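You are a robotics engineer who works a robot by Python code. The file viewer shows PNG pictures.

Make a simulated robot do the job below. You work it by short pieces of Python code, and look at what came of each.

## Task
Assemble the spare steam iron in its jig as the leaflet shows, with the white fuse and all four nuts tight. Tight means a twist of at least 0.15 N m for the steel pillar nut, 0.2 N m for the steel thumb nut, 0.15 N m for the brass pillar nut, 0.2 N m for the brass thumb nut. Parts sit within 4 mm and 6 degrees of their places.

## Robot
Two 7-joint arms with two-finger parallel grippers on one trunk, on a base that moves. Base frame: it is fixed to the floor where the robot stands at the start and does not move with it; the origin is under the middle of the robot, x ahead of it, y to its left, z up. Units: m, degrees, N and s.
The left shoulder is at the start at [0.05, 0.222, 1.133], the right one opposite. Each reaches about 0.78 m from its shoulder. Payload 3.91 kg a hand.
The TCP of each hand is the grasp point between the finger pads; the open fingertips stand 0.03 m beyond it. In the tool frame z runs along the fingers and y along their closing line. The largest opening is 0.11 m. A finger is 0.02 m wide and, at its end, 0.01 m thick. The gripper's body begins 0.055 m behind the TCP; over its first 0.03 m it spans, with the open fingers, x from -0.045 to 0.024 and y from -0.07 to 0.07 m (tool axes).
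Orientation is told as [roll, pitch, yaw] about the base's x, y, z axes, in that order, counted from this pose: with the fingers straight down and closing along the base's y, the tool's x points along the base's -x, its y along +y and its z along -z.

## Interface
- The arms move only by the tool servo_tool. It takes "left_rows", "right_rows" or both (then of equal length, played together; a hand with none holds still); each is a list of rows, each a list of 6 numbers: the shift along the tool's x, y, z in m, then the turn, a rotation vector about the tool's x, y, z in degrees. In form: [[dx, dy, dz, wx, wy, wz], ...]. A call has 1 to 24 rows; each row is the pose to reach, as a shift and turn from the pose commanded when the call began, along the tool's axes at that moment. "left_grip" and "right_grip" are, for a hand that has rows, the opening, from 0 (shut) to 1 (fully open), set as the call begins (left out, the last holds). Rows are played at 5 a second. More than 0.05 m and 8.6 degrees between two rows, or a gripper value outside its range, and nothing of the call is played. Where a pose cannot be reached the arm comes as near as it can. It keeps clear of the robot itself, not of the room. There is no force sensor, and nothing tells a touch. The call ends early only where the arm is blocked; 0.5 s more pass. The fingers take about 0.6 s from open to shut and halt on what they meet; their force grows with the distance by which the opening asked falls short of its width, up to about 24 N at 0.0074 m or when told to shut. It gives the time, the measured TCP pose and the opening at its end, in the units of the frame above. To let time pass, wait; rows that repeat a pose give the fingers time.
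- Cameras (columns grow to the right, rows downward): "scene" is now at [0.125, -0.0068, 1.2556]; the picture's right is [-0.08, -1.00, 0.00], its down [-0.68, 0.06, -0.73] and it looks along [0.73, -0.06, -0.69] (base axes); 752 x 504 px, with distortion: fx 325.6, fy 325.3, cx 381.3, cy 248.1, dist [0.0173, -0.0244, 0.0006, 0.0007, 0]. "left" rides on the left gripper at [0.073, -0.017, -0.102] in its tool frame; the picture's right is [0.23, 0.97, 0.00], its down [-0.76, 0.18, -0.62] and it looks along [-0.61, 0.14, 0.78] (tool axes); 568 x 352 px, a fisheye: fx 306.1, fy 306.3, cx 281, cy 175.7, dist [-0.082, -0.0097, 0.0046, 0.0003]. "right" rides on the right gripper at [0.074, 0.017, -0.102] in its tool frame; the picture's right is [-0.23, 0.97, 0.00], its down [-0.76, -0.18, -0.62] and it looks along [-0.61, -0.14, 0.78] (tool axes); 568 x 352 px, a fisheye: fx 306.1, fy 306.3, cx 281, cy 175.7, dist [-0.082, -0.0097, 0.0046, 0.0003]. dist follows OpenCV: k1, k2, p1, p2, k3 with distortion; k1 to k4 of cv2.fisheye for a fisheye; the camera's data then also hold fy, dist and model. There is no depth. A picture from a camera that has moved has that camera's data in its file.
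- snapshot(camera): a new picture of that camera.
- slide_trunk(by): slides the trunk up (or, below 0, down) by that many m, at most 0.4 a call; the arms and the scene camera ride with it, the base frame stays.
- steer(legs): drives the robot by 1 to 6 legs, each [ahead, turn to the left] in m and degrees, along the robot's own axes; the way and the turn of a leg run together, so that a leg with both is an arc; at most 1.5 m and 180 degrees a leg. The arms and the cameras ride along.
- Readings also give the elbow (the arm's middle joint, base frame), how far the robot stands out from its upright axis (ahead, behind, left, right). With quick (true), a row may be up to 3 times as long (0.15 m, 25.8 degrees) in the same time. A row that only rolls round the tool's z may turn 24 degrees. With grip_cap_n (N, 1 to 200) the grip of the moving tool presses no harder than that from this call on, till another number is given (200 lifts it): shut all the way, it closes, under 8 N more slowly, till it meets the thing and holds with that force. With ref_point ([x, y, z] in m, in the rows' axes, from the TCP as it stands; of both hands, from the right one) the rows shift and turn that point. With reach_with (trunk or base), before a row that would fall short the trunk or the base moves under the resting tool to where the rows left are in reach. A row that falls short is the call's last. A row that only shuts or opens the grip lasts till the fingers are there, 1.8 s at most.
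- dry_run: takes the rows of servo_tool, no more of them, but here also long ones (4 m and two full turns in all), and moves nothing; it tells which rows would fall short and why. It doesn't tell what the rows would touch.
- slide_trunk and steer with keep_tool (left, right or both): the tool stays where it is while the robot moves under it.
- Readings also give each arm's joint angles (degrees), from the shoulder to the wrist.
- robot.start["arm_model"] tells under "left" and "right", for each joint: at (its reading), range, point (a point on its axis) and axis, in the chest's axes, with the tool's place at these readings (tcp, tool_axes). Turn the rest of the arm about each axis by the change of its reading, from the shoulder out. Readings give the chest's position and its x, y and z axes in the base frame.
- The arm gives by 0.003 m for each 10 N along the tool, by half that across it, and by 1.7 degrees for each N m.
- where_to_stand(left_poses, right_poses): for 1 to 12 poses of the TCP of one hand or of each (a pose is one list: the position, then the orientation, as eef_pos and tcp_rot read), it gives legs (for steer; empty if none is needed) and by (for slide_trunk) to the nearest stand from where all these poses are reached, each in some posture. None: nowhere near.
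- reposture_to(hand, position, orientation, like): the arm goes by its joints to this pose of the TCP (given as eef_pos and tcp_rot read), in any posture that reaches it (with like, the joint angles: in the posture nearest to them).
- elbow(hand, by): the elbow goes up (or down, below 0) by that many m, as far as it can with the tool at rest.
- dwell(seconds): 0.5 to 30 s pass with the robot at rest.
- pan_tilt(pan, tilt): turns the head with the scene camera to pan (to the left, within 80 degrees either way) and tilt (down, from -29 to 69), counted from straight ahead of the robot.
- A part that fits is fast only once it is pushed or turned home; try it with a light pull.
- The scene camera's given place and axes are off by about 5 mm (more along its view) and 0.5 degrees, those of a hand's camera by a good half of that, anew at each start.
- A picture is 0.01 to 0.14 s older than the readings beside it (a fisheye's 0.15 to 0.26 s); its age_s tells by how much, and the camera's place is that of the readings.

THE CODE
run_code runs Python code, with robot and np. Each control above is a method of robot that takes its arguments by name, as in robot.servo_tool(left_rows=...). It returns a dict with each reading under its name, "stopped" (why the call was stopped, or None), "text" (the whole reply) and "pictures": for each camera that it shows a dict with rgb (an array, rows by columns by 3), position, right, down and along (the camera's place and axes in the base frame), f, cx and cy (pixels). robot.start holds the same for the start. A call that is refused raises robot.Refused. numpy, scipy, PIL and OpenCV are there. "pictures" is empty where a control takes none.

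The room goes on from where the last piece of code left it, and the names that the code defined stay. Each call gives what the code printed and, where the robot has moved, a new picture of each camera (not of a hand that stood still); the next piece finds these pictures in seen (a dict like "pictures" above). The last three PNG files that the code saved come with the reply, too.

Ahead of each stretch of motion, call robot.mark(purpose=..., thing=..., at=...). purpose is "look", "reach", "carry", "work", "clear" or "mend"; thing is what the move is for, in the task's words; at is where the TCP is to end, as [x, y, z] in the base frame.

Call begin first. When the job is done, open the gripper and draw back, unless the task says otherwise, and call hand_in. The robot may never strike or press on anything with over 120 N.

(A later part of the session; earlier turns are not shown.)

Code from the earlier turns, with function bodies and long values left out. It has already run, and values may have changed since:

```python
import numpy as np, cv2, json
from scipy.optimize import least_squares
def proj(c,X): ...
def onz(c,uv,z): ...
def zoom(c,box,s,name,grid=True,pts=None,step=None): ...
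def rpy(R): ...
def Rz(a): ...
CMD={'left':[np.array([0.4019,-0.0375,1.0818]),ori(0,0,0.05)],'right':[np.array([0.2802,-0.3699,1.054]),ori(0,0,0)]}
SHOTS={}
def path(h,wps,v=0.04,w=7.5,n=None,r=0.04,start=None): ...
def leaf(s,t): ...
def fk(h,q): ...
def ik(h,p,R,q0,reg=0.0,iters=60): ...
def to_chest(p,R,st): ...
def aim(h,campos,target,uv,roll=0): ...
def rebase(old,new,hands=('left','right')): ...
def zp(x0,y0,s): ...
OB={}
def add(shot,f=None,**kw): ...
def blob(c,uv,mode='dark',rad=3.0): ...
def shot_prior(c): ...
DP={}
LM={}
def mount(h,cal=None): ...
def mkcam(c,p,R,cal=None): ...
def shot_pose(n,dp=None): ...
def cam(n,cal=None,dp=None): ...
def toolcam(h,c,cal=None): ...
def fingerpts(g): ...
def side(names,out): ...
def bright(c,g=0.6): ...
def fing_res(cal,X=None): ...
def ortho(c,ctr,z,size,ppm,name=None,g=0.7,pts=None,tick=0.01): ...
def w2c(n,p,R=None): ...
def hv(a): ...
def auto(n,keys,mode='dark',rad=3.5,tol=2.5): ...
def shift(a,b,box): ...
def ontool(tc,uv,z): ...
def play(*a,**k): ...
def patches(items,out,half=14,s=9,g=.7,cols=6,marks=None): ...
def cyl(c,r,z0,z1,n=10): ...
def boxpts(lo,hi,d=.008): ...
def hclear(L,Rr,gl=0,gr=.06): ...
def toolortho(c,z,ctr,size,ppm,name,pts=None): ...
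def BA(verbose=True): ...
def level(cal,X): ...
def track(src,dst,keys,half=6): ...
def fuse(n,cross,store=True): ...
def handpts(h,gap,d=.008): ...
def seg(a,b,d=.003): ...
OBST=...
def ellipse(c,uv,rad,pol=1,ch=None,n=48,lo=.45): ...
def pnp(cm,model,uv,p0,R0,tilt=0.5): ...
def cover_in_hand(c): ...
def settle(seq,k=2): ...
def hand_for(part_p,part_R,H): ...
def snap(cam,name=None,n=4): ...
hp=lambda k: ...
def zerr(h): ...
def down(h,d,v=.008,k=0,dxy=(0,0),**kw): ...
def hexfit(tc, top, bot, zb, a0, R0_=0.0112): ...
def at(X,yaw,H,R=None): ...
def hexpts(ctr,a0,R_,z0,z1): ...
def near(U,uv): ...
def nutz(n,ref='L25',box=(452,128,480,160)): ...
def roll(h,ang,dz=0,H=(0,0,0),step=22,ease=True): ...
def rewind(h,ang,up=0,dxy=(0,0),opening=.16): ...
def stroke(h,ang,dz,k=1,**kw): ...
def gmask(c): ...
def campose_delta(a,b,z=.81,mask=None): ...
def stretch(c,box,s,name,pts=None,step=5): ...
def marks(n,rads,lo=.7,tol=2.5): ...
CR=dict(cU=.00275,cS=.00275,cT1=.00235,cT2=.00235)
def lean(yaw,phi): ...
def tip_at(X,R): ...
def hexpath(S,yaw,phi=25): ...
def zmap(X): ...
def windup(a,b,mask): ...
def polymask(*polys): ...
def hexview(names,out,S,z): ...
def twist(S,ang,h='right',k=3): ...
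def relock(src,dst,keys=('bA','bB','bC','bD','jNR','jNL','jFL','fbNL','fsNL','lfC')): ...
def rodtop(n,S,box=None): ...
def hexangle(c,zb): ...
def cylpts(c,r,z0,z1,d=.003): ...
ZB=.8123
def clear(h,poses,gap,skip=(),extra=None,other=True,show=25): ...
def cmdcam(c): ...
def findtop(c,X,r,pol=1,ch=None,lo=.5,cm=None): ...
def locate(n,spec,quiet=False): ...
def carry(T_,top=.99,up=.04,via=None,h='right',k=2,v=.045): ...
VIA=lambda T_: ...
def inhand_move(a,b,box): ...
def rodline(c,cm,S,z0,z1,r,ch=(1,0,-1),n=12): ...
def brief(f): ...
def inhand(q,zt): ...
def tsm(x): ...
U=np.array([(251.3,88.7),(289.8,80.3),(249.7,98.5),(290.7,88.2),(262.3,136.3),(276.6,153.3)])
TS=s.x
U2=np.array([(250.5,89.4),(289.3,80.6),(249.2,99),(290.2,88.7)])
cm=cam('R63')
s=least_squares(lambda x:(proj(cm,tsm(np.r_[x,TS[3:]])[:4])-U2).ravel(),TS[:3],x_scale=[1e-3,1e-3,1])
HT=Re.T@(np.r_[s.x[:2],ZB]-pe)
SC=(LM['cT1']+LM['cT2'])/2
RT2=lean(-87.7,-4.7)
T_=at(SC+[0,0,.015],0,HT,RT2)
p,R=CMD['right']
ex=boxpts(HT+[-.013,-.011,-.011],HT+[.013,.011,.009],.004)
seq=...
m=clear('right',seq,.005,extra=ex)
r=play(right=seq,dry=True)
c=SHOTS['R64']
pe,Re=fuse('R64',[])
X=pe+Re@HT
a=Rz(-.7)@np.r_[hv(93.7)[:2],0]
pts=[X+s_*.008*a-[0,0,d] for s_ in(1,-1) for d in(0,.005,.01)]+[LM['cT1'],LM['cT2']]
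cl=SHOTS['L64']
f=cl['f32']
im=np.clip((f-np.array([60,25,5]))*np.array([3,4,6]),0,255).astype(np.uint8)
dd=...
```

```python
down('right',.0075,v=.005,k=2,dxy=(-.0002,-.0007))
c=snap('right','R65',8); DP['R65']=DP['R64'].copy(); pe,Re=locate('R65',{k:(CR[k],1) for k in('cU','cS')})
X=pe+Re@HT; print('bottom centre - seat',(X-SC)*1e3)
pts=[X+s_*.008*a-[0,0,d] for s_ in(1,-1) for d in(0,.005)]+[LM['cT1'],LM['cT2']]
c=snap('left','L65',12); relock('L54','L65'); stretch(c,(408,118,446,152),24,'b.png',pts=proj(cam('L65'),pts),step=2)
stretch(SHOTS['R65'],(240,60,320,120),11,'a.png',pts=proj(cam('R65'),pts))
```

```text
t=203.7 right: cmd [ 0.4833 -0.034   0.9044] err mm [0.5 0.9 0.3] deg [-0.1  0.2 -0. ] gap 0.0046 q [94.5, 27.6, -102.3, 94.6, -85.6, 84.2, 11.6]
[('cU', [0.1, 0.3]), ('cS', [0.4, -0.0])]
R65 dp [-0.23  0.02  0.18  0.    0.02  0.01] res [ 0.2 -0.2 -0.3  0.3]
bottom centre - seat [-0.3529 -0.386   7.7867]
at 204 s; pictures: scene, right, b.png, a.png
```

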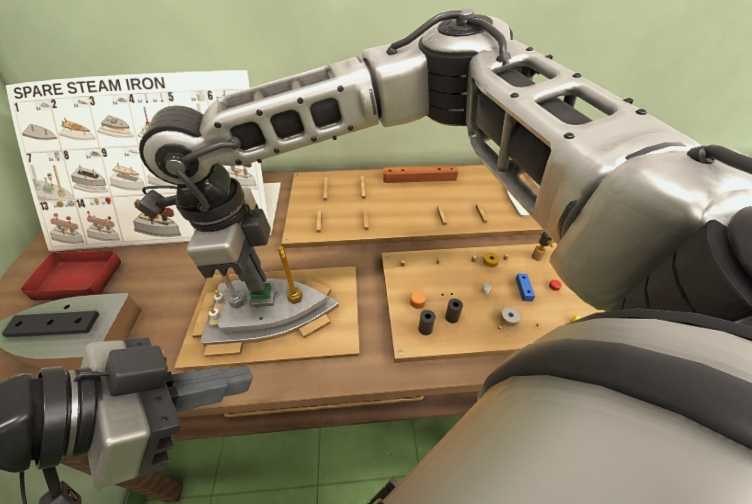

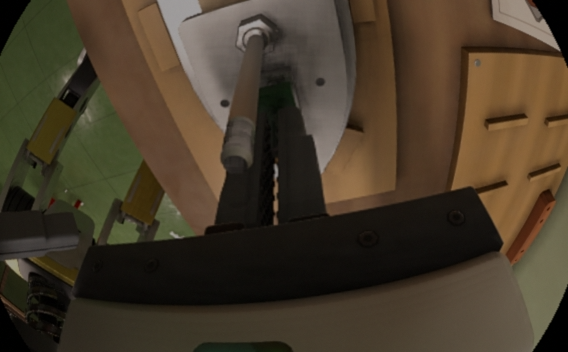

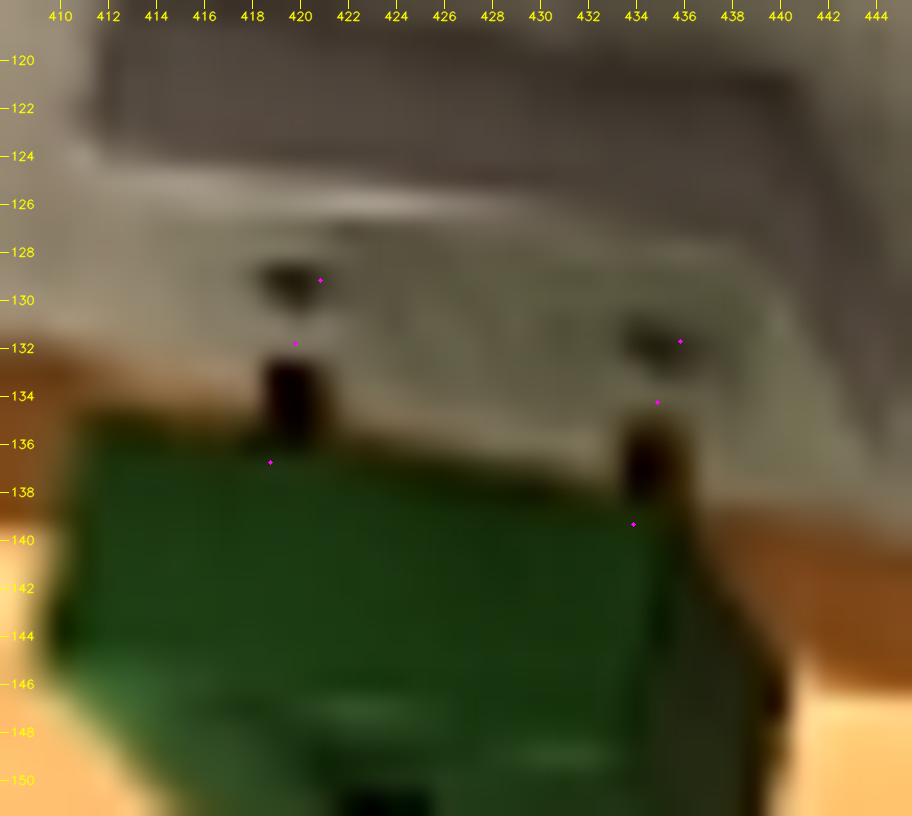

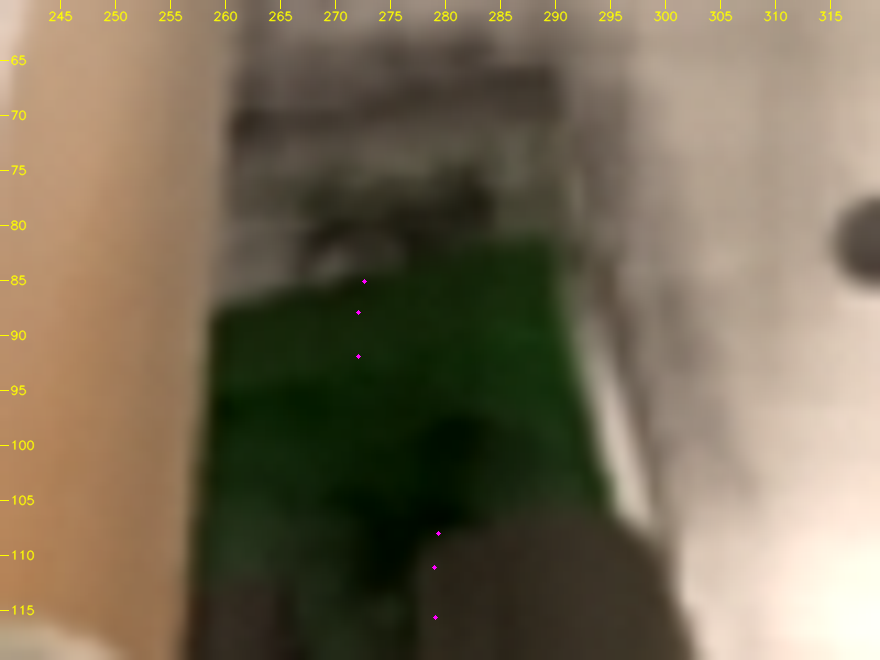

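```python
down('right',.0065,v=.004,k=1,dxy=(.0001,-.0003)); print('zerr',zerr('right'))
if zerr('right')<2.0:
    down('right',.0055,v=.004,k=2); print('zerr',zerr('right'))
c=snap('left','L66',12); stretch(c,(404,112,450,152),20,'b.png',step=2)
c=snap('right','R66',8); stretch(c,(240,60,320,120),11,'a.png')
```

```text
t=204.6 right: cmd [ 0.4834 -0.0343  0.8979] err mm [0.9 0.8 1.7] deg [-0.1  0.1 -0. ] gap 0.0046 q [93.9, 27.5, -102.6, 94.4, -86.2, 83.6, 11.6]
zerr 1.6503535168477246
t=205.7 right: cmd [ 0.4834 -0.0343  0.8924] err mm [-0.4  0.1  3.8] deg [-0.   0.1 -0. ] gap 0.0046 q [93.5, 27.5, -102.7, 94.3, -86.6, 83.3, 11.6]
zerr 3.7503535168477153
at 206 s; pictures: scene, right, b.png, a.png
```

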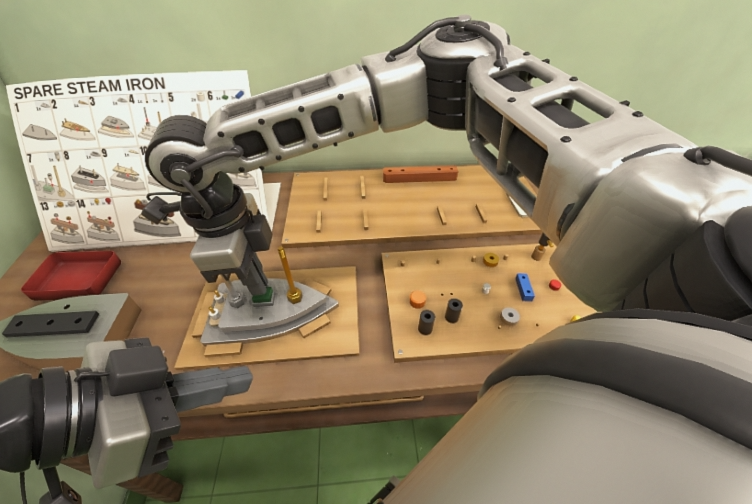

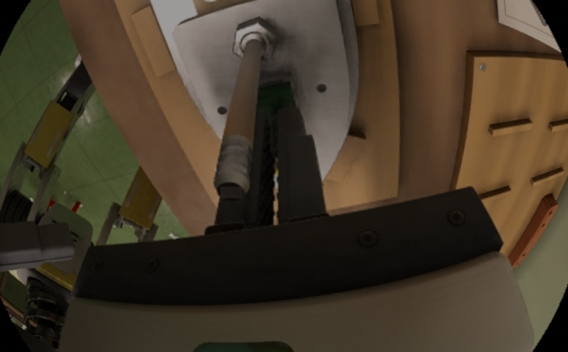

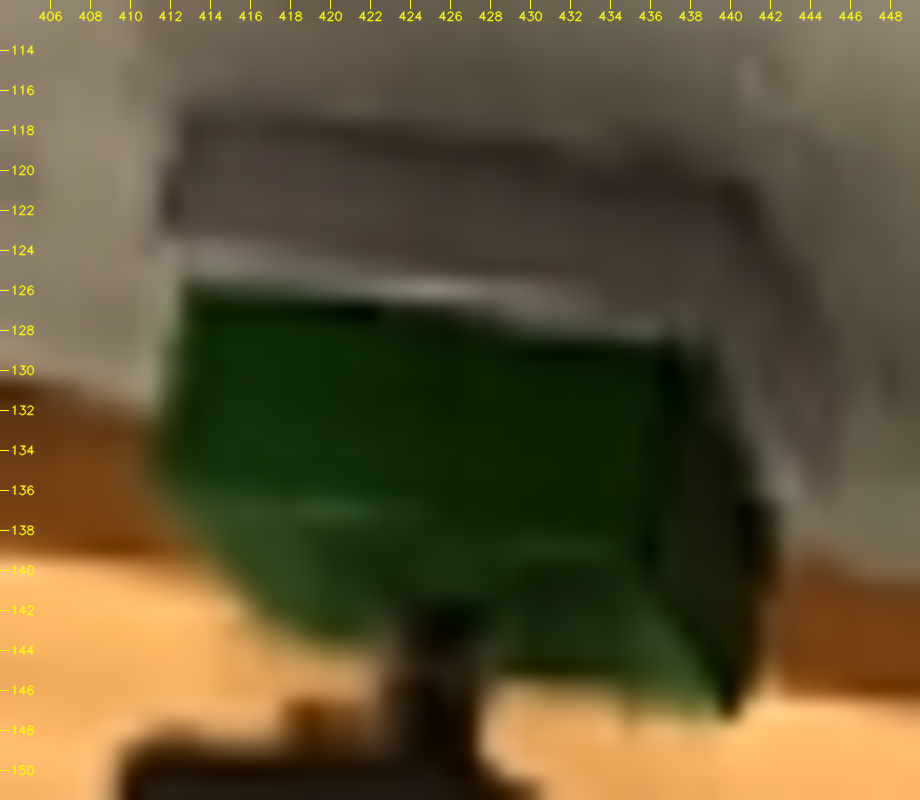

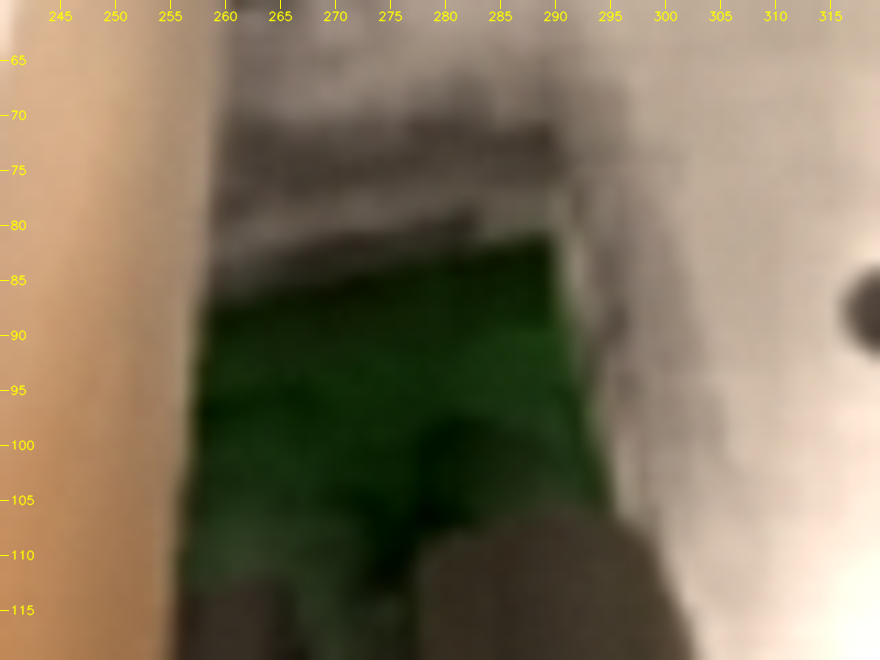

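```python
OBST['tstat']=np.vstack([boxpts([.472,-.049,.8436],[.495,-.023,.8543],.004),cylpts(SC,.003,.854,.888)])
BC=(LM['bl1']+LM['bl2'])/2; d=LM['bl1']-LM['bl2']; by=np.degrees(np.arctan2(d[1],d[0])); print(BC,by)
RK=lean(by-90,-17)
GK=tip_at([BC[0],BC[1]-.001,ZB+.0068],RK)
p,R=CMD['right']; st=(p+[0,0,.004],R)
s1=path('right',[(p+[0,0,.045],R),([.50,-.035,.99],R)],v=.035,r=.02,start=st)
seq=settle(path('right',[(p+[0,0,.06],R),([.49,-.04,.995],R),([.51,-.16,.995],lean(-90,-9)),([.51,-.41,.95],RK),(GK[0]+[0,0,.045],RK),GK],v=.042,r=.03,start=st),2)
k=5
m=clear('right',seq[:k],.019,skip=('block','tstat')); 
CMD0=CMD['right']; CMD['right']=list(seq[k-1]); m2=clear('right',seq[k:],.066,skip=()); CMD['right']=CMD0
r=play(right=seq,dry=True); print([np.round(x[0],3) for x in seq[:7]])
```

```text
[ 0.5098 -0.4578  0.8265] -4.6353368779944395
clearance mm,row {'pillarS': (9, 0), 'pillarB': (12, 0)}
clearance mm,row {'thS': (16, 10), 'thB': (18, 10), 'block': (8, 10)}
18 rows; every row is in reach
[array([ 0.483, -0.034,  0.904]), array([ 0.484, -0.034,  0.944]), array([ 0.489, -0.039,  0.985]), array([ 0.495, -0.071,  0.995]), array([ 0.502, -0.112,  0.995]), array([ 0.509, -0.153,  0.995]), array([ 0.51 , -0.194,  0.989])]
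at 206 s; pictures: scene
```

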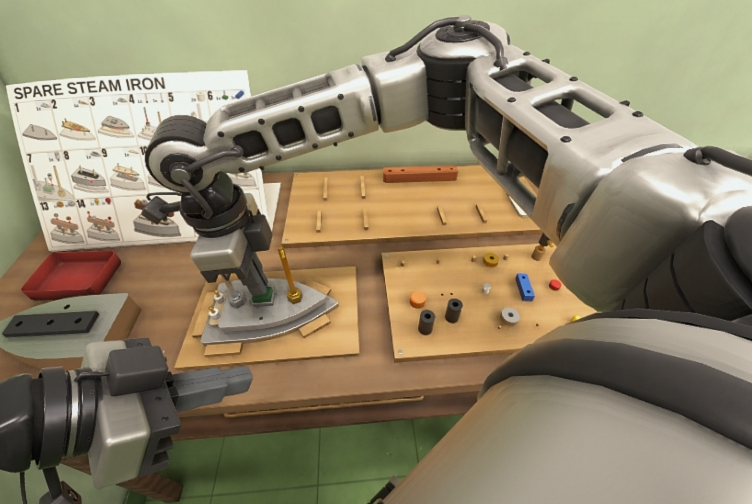

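```python
robot.mark(purpose='clear',thing='green thermostat',at=st[0].tolist())
play(right=[(p+[0,0,.0025],R),st],rg=.6)
robot.mark(purpose='reach',thing='blue terminal block',at=GK[0].tolist())
play(right=seq)
c=snap('right','R67',8); cm=cmdcam(c)
stretch(c,(190,70,360,180),6,'a.png',pts=proj(cm,[LM['bl1'],LM['bl2']]))
Y1,q1=findtop(c,LM['bl1'],.0028); Y2,q2=findtop(c,LM['bl2'],.0028); d=Y1-Y2; print(np.linalg.norm(d),np.degrees(np.arctan2(d[1],d[0])))
c=snap('left','L67',8); stretch(c,(390,100,470,190),10,'b.png')
```

```text
t=206.7 right: cmd [ 0.4834 -0.0343  0.8964] err mm [-0.7 -0.   1.1] deg [0.1 0.  0.1] gap 0.0657 q [93.7, 27.5, -102.7, 94.6, -86.5, 83.5, 11.7]
t=210.4 right: cmd [ 0.5105 -0.4501  0.8478] err mm [-1.  -0.5 -0.7] deg [0.2 0.4 0. ] gap 0.0657 q [96.7, 105.1, -117.1, 129.1, -110.4, 91.1, -20.6]
seen [310.1 133.8] off mm [ 0.74 -2.87  0.  ]
seen [249.  145.8] off mm [ 0.7  -2.26  0.  ]
0.03020329732152392 -5.794834879849941
at 210 s; pictures: scene, right, a.png, b.png
```

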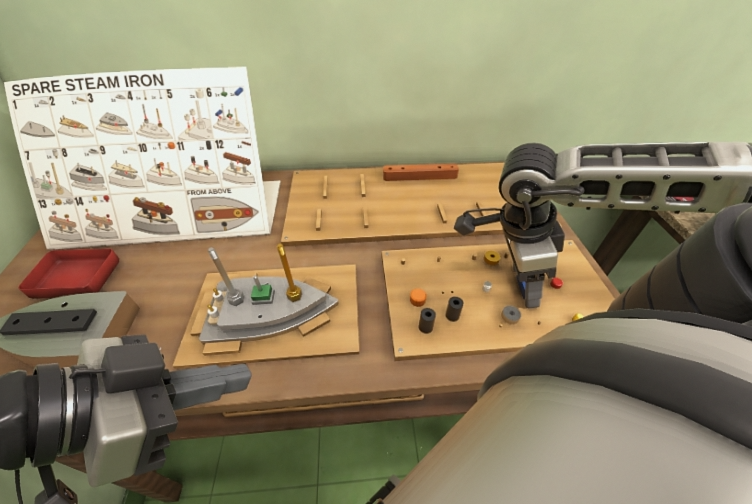

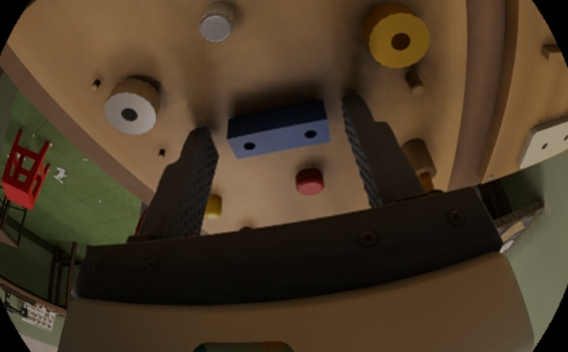

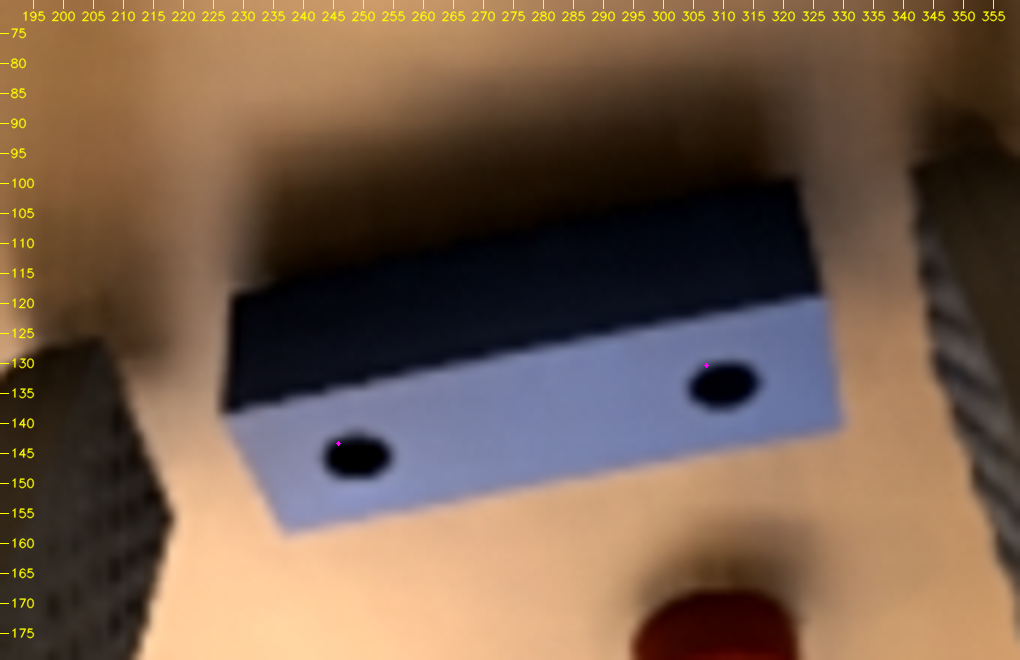

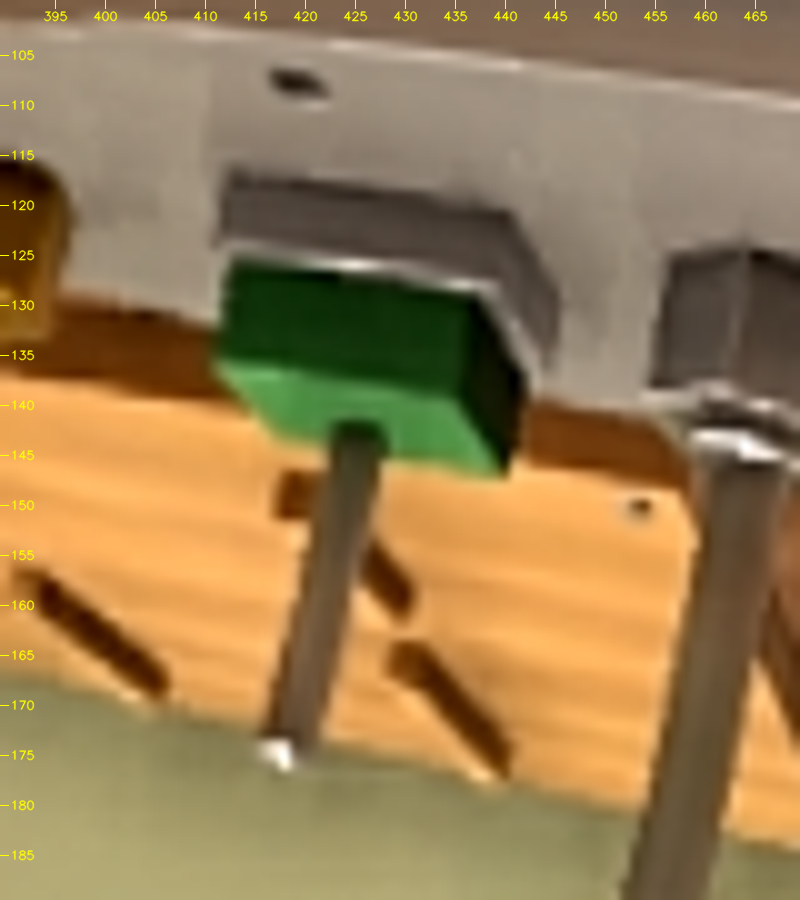

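```python
p,R=CMD['right']; G2=(p+[.0007,-.0018,0],Rz(-1.1)@R)
play(right=[G2]*4,rg=0)
c=snap('right','R68',8); 
pe,Re=locate('R68',{'thS':(.0033,1),'thB':(.0042,1),'red':(.008,-1) } if False else {'thS':(.0033,1),'thB':(.0042,1)})
cm=cam('R68'); Y1,q1=findtop(c,Y1,.0028,cm=cm); Y2,q2=findtop(c,Y2,.0028,cm=cm); d=Y1-Y2; print(np.linalg.norm(d),np.degrees(np.arctan2(d[1],d[0])))
stretch(c,(200,80,350,180),7,'a.png',pts=[q1,q2])
print(Re.T@(Y1-pe),Re.T@(Y2-pe))
```

```text
t=211.3 right: cmd [ 0.5112 -0.4519  0.8478] err mm [ 0.3  1.4 -0.6] deg [ 0.3  0.3 -0.3] gap 0.0477 q [96.7, 105.2, -116.9, 128.6, -110.0, 91.1, -19.8]
[('thS', [1.5, 2.1]), ('thB', [2.1, 2.8])]
R68 dp [-0.45  0.97 -0.67 -0.    0.02  0.01] res [-0.2 -0.2 -0.2 -0.2]
seen [308.1 134.3] off mm [-0.79  0.63  0.  ]
seen [246.9 146.4] off mm [-0.57  1.08  0.  ]
0.030025131913724416 -6.697329795519451
[-0.0031  0.015   0.0224] [-0.0028 -0.015   0.022 ]
at 211 s; pictures: scene, right, a.png
```

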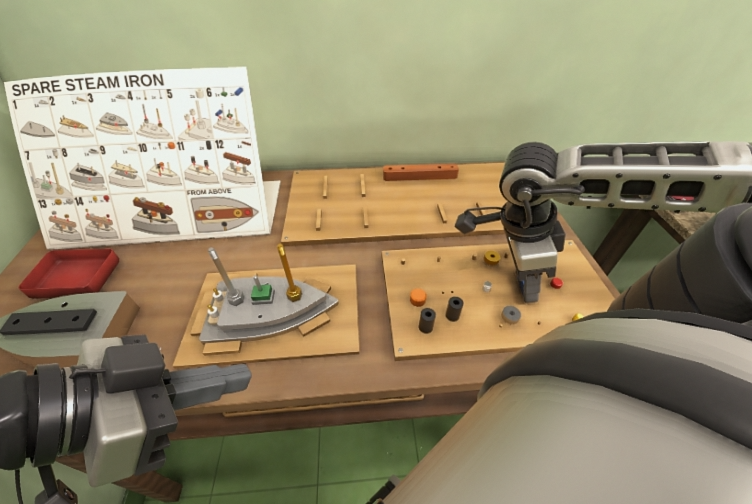

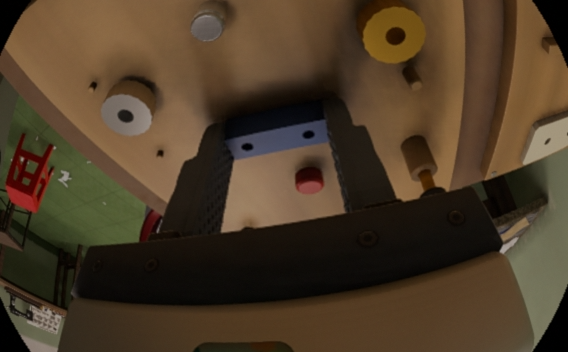

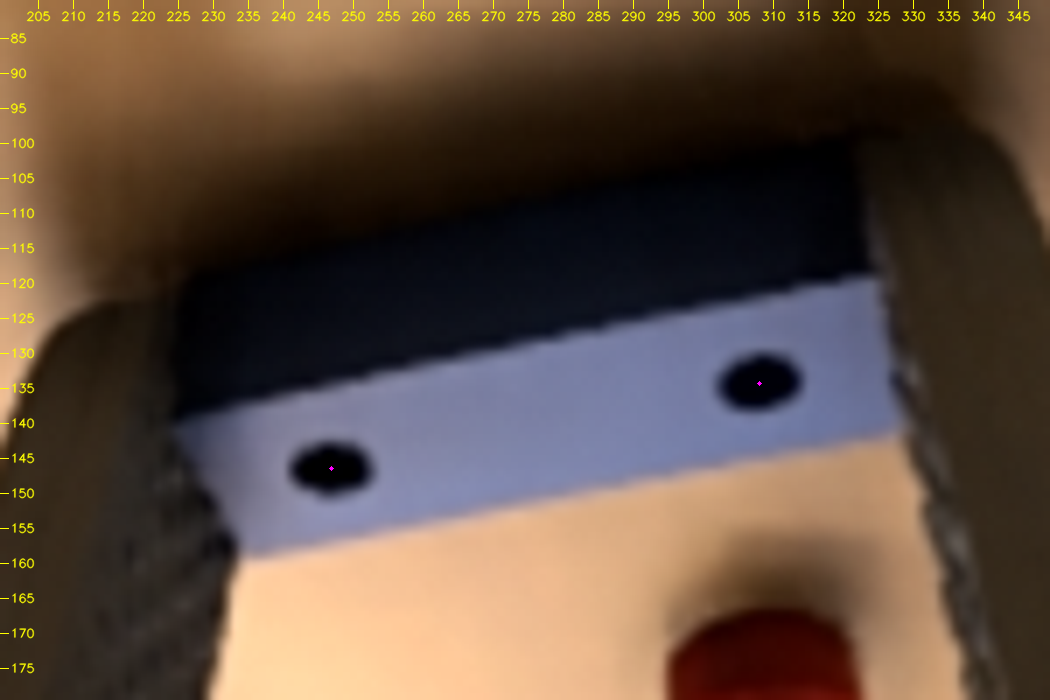

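```python
OBST.pop('block',None)
K1=onz(cm,q1,.8265);K2=onz(cm,q2,.8265); d=K1-K2; ky=np.degrees(np.arctan2(d[1],d[0])); print(ky)
HK=Re.T@((K1+K2)/2-pe); UPK=Re.T@np.array([0,0,1.]); print(HK)
RK2=Rz(3.2-ky)@CMD['right'][1]; print(rpy(RK2))
PM=(LM['pN']+LM['pF'])/2
T_=at(PM+[-.0001,-.0005,.0182],0,HK,RK2)
p,R=CMD['right']
seq=settle(path('right',[(p+[0,0,.05],R),([.52,-.39,.96],R),([.56,-.13,1.0],RK2),([.50,.058,1.0],RK2),(T_[0]+[0,.003,.06],RK2),(T_[0]+[0,0,.02],RK2),T_],v=.045,r=.035),3)
ex=boxpts(HK+[-.008,-.024,0],HK+[.012,.024,.016],.004)
m=clear('right',seq,.048,extra=ex); r=play(right=seq,dry=True); print(T_[0])
if m>=8 and 'every row' in r['text']:
    robot.mark(purpose='carry',thing='blue terminal block',at=(T_[0]-[0,0,.017]).tolist())
    play(right=seq)
    c=snap('right','R69',8); track('R60','R69',['jNL','bB','lfC','fbNL']); track('R55','R69',['fsNL']); pe,Re=fuse('R69',[])
    stretch(c,(200,60,360,180),6,'a.png',pts=proj(cam('R69'),[LM['pN'],LM['pF'],LM['cU'],LM['cS']]))
    c=snap('left','L69',12); relock('L54','L69'); stretch(c,(474,112,520,170),16,'b.png',pts=proj(cam('L69'),[LM['pN'],LM['pF']]),step=2)
```

```text
-5.821191137516628
[-0.0029 -0.0001  0.0222]
[ -0.     -17.     -86.7141]
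clearance mm,row {'pillarS': (13, 17), 'thS': (23, 0)}
21 rows; every row is in reach
[0.4778 0.0451 0.887 ]
t=215.6 right: cmd [0.4778 0.0451 0.887 ] err mm [0.7 0.6 1.2] deg [ 0.1  0.2 -0.3] gap 0.0477 q [91.7, 2.4, -106.1, 59.9, -79.7, 94.0, 1.0]
R69 dp [-0.14  0.13  0.36  0.03  0.11  0.11] res [-0.6 -0.3  0.4  0.8 -0.5  0.1  0.7 -0.6]
at 216 s; pictures: scene, right, a.png, b.png
```

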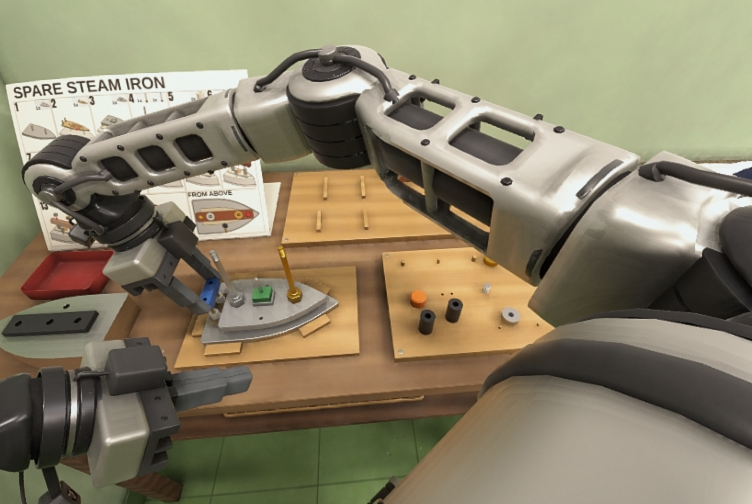

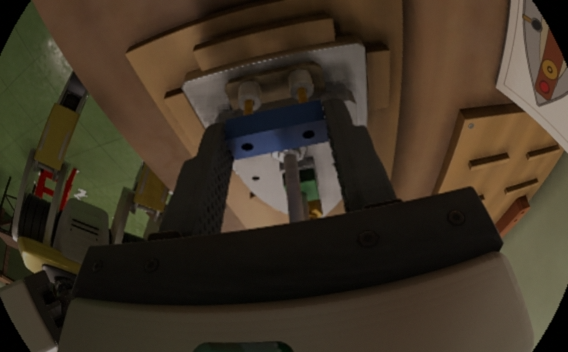

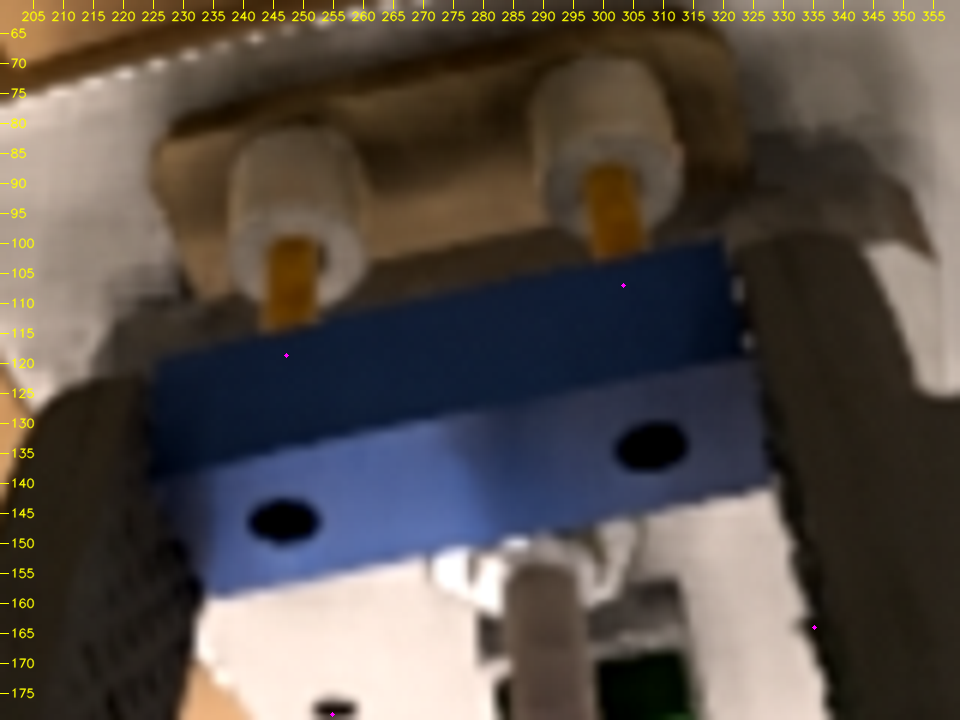

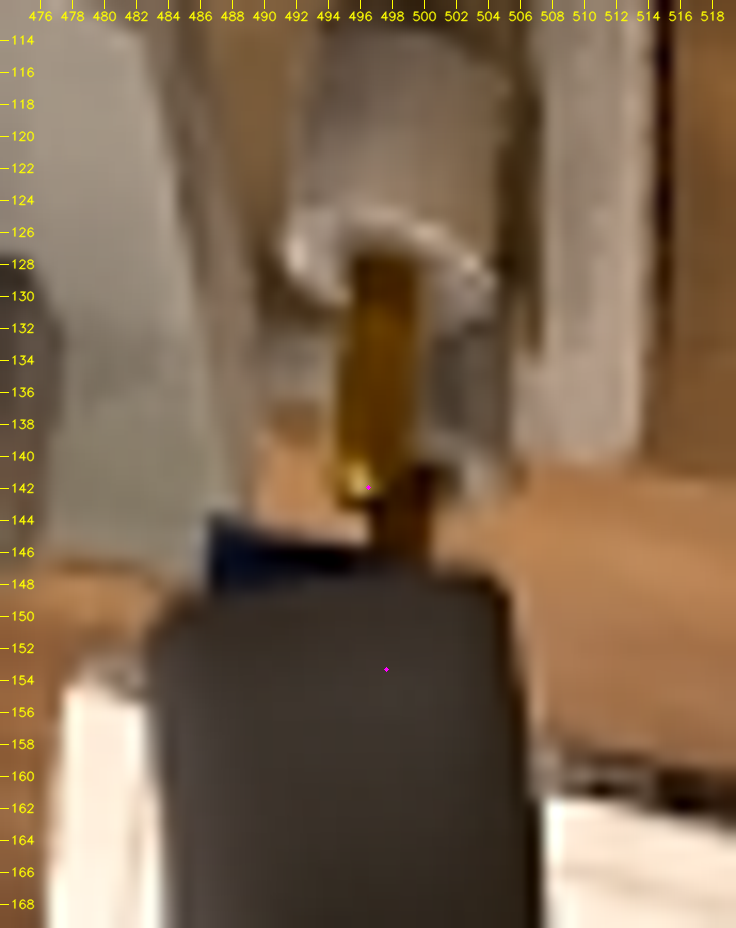

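```python
DP['R67']=np.array([-.8,.6,-.9,0,0,0]); cm=cam('R67')
def bkm(x):
    cx,cy,yaw,l,w,h=x; b=np.r_[hv(yaw)[:2],0]; a=np.array([-b[1],b[0],0]); c0=np.array([cx,cy,ZB]); H=[0,0,h]
    return np.array([c0+a*w/2-b*l/2,c0+a*w/2+b*l/2,c0+a*w/2-b*l/2+H,c0+a*w/2+b*l/2+H,c0-a*w/2-b*l/2+H,c0-a*w/2+b*l/2+H,c0+b*.015+H,c0-b*.015+H])
U=np.array([(228,119),(322,99),(226.3,138.3),(327,118.5),(237,158.5),(330.3,141),(310.1,133.8),(249,145.8)])
s=least_squares(lambda x:(proj(cm,bkm(x))-U).ravel(),[.51,-.458,-5,.048,.016,.014],x_scale=[1e-3,1e-3,1,1e-3,1e-3,1e-3]); print(np.round(s.x,4),np.round(s.fun,1)); BK=s.x
c=SHOTS['R69']; pe,Re=locate('R69',{'cS':(.00275,1)})
q1n=ellipse(c,(308.1,134),5.4); q2n=ellipse(c,(246.9,146.4),5.4); print(q1n-q1,q2n-q2)
X=pe+Re@HK; print('hole top centre - pins',(X-PM)*1e3)
b=np.r_[hv(3.2)[:2],0]; a_=np.array([-b[1],b[0],0])
cor=X-b*BK[3]/2-a_*BK[4]/2-[0,0,BK[5]]; print('corner pred',proj(cam('L69'),cor),'per mm y',proj(cam('L69'),cor+[0,.001,0])-proj(cam('L69'),cor),'per mm z',proj(cam('L69'),cor+[0,0,.001])-proj(cam('L69'),cor))
for k in('pN','pF'): print(k,rodline(c,cam('R69'),LM[k],.838,.842,.00225))
print('L pN',rodline(SHOTS['L62'],cam('L69'),LM['pN'],.839,.846,.00225), 'L pN',rodline(SHOTS['L69'],cam('L69'),LM['pN'],.839,.846,.00225))
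```

```text
[ 0.5095 -0.4591 -4.7399  0.0479  0.0161  0.0135] [-0.3 -0.3  0.1  0.2 -0.   0.4 -0.1  0.   0.1  0.2 -0.1  0.   0.1 -0.2  0.2 -0.3]
[('cS', [0.4, -0.7])]
R69 dp [-0.17  0.18  0.46 -0.01  0.12  0.1 ] res [-0.4 -0.4  0.6  0.5 -0.4 -0.1  0.7 -0.9 -0.5  1. ]
[ 0.141  -0.2026] [ 0.0868 -0.0159]
hole top centre - pins [-0.0865 -0.0803 19.1474]
corner pred [486.6715 142.9827] per mm y [1.0684 0.2451] per mm z [-0.1623  1.1962]
pN (np.float64(0.38), np.float64(4.54), array([0.9999, 0.0167]))
pF (np.float64(0.42), np.float64(4.58), array([ 0.9839, -0.1786]))
L pN (np.float64(0.07), np.float64(3.61), array([0.9944, 0.106 ])) L pN (np.float64(-0.08), np.float64(3.94), array([0.9944, 0.106 ]))
at 216 s; pictures: none, as the robot has not moved
```

```python
down('right',.009,v=.004,k=1,dxy=(.0002,0)); print('zerr',zerr('right'))
if zerr('right')<2.4:
    down('right',.0115,v=.006,k=2); print('zerr',zerr('right'))
c=snap('right','R70',6); stretch(c,(200,60,360,180),6,'a.png')
c=snap('left','L70',8); stretch(c,(474,105,520,163),16,'b.png',step=2)
```

```text
t=216.7 right: cmd [0.478  0.0451 0.878 ] err mm [-1.  -0.8  1.7] deg [ 0.1  0.2 -0.3] gap 0.0477 q [90.8, 2.2, -106.5, 59.4, -80.2, 93.3, 0.8]
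zerr 1.746395238530929
t=217.8 right: cmd [0.478  0.0451 0.8665] err mm [ 0.7 -0.8  2.7] deg [ 0.1  0.2 -0.3] gap 0.0477 q [89.8, 1.9, -106.9, 58.8, -80.8, 92.4, 0.6]
zerr 2.746395238530819
at 218 s; pictures: scene, right, a.png, b.png
```

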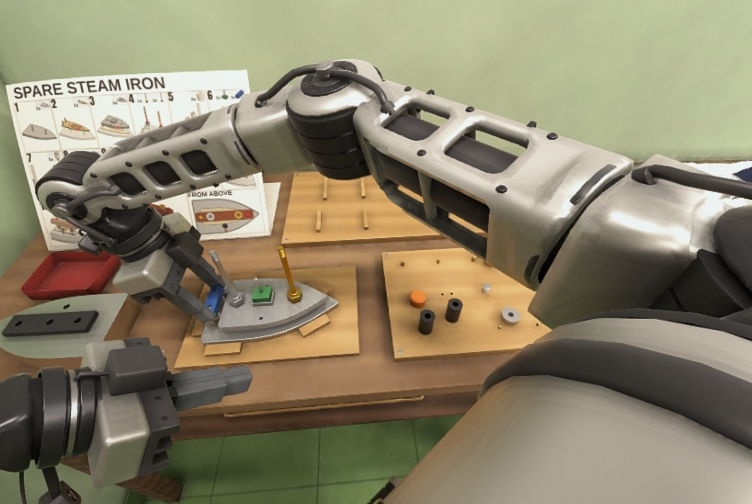

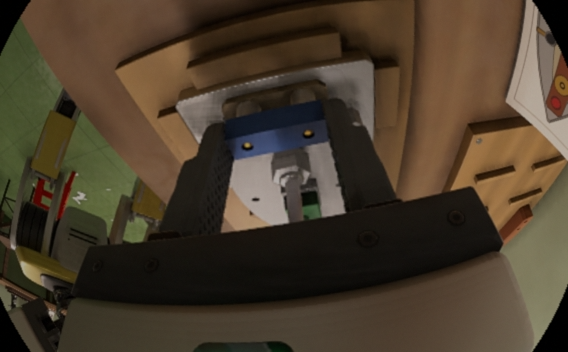

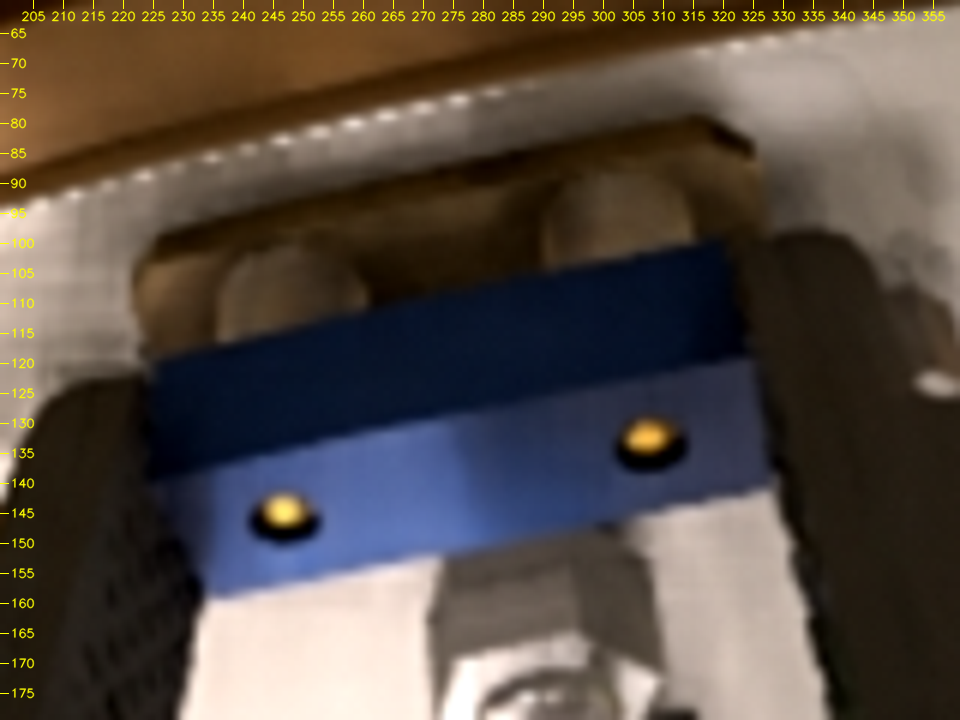

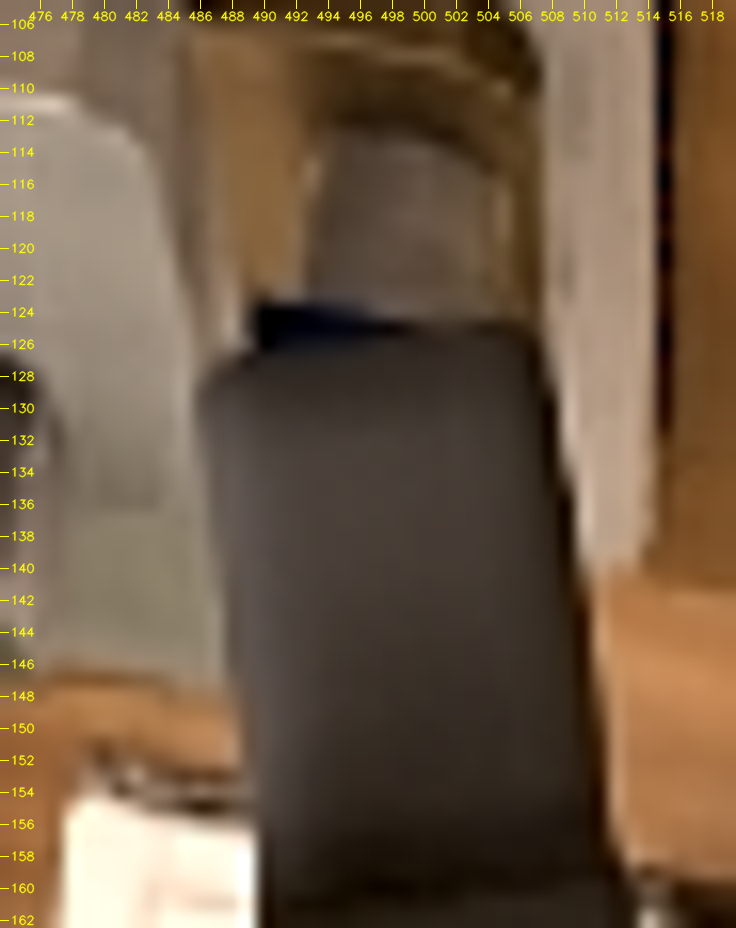

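```python
OBST['block']=boxpts([.454,.027,.836],[.503,.046,.85],.004)
RF=lean(3,10); print(RF[:,2])
F=LM['fuse'].copy()
GF=tip_at([F[0],F[1],ZB+.0055],RF)
p,R=CMD['right']; st=(p+[0,0,.0025],R)
seq=settle(path('right',[(p+[0,.003,.07],R),([.495,.056,1.0],R),([.53,-.12,1.01],lean(-45,-3)),([.52,-.35,.95],RF),(GF[0]+[0,0,.05],RF),GF],v=.044,w=8.2,r=.03,start=st),2)
k=4
m=clear('right',seq[:k],.061,skip=('block',)); 
CMD0=CMD['right']; CMD['right']=list(seq[k-1]); m2=min(clear('right',seq[k:],.028,skip=('fuse',)),clear('right',seq[k:k+5],.061)); CMD['right']=CMD0
r=play(right=seq,dry=True)
if min(m,m2)>=8 and 'every row' in r['text']:
    robot.mark(purpose='clear',thing='blue terminal block',at=st[0].tolist())
    play(right=[(p+[0,0,.002],R),st],rg=.55)
    robot.mark(purpose='reach',thing='white fuse',at=GF[0].tolist())
    play(right=seq[:k]); play(right=seq[k:],rg=.25)
    c=snap('right','R71',8); cm=cmdcam(c)
    stretch(c,(220,70,340,180),8,'a.png',pts=proj(cm,[F,np.r_[F[:2],ZB]]))
    c=snap('left','L71',8); stretch(c,(440,95,530,175),10,'b.png')
```

```text
[-0.1734 -0.0091 -0.9848]
clearance mm,row {'pillarS': (11, 0)}
clearance mm,row {}
clearance mm,row {}
21 rows; every row is in reach
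t=218.4 right: cmd [0.478  0.0451 0.869 ] err mm [0.3 0.2 0.6] deg [ 0.2  0.1 -0. ] gap 0.0605 q [89.8, 2.0, -107.0, 59.1, -81.0, 92.3, 0.5]
t=219.7 right: cmd [0.4956 0.0508 0.9989] err mm [1.1 0.8 0.3] deg [-0.1  0.  -0.3] gap 0.0605 q [101.7, 1.7, -101.9, 54.5, -75.2, 104.2, -5.4]
t=223.1 right: cmd [ 0.5123 -0.3913  0.8473] err mm [-0.8  0.7  0.9] deg [ 0.3  0.  -0.2] gap 0.0275 q [84.4, 99.8, -105.2, 122.9, -91.8, 77.3, -122.7]
at 223 s; pictures: scene, right, a.png, b.png
```

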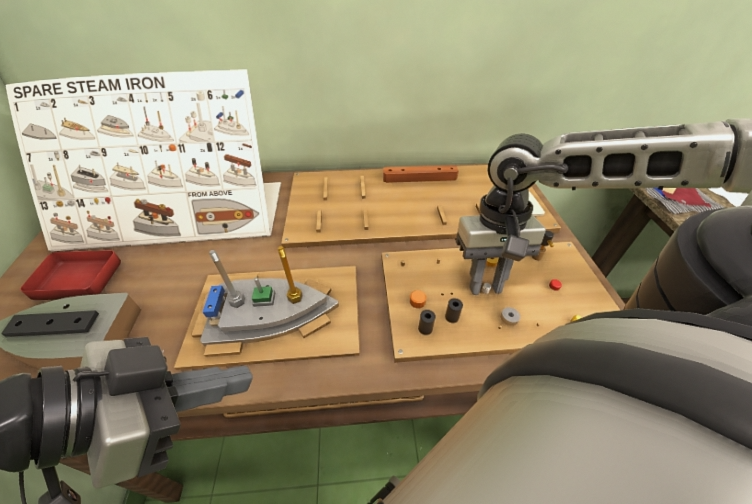

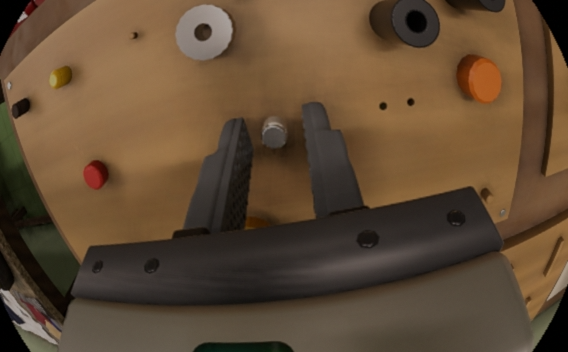

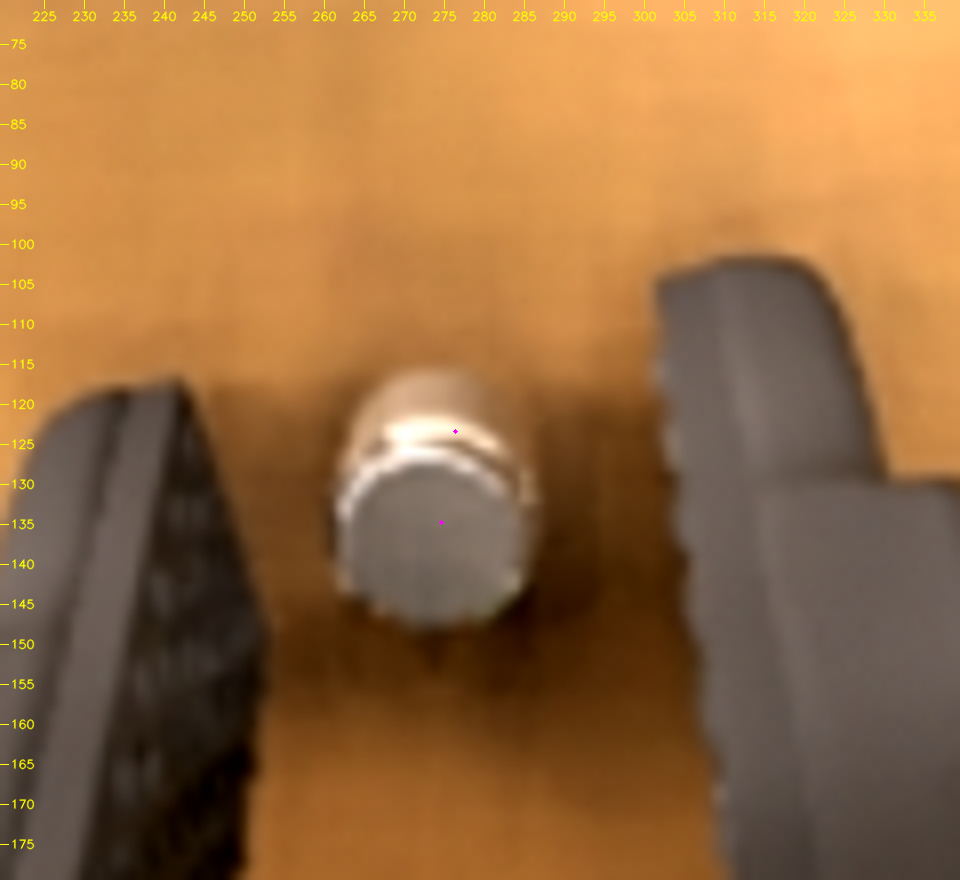

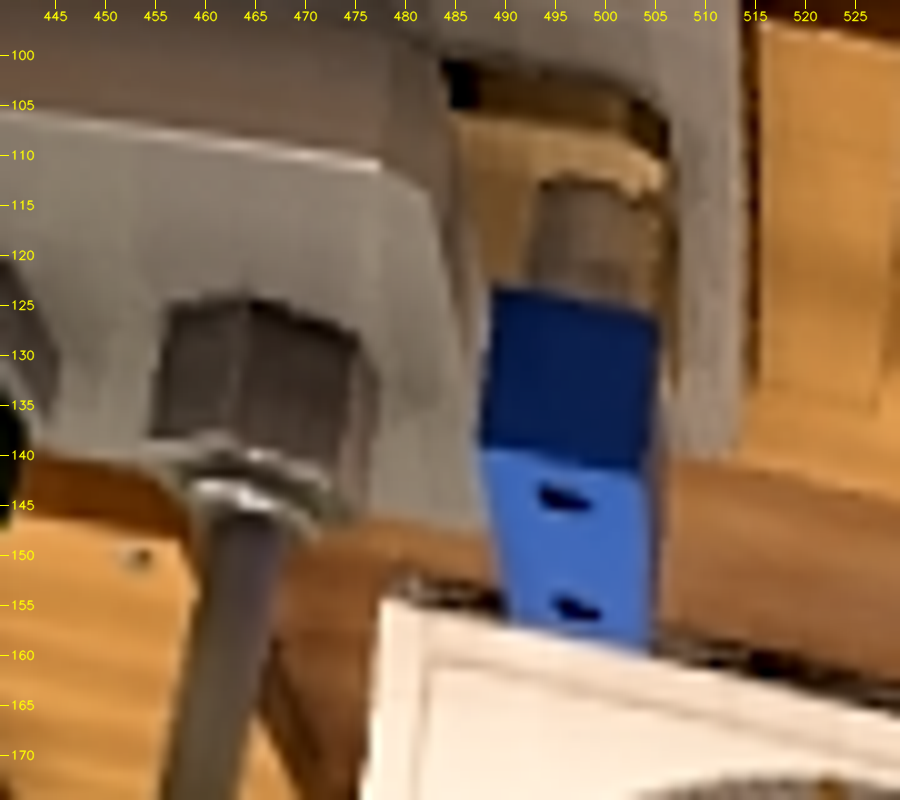

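```python
Y=onz(cm,(273.5,137.5),F[2]); print((Y-F)*1e3)
p,R=CMD['right']; G2=(p+np.r_[(Y-F)[:2],0],R)
play(right=[G2]*3,rg=0)
c=snap('right','R72',10)
pe,Re=locate('R72',{'thS':(.0033,1),'spB':(.0045,1),'red':(.0085,-1)} if False else {'thS':(.0033,1),'spB':(.0045,1)})
stretch(c,(250,105,300,160),16,'a.png',step=2)
```

```text
[ 1.2464 -0.8098  0.    ]
t=223.8 right: cmd [ 0.5136 -0.3921  0.8473] err mm [-1.   0.7  0.6] deg [ 0.3  0.1 -0.2] gap 0.0111 q [84.4, 99.9, -105.1, 122.6, -91.6, 77.3, -123.1]
[('thS', [-0.6, 1.7]), ('spB', [0.0, 1.6])]
R72 dp [-0.69  0.26 -0.32  0.   -0.01 -0.02] res [ 0.2 -0.3 -0.2 -0. ]
at 224 s; pictures: scene, right, a.png
```

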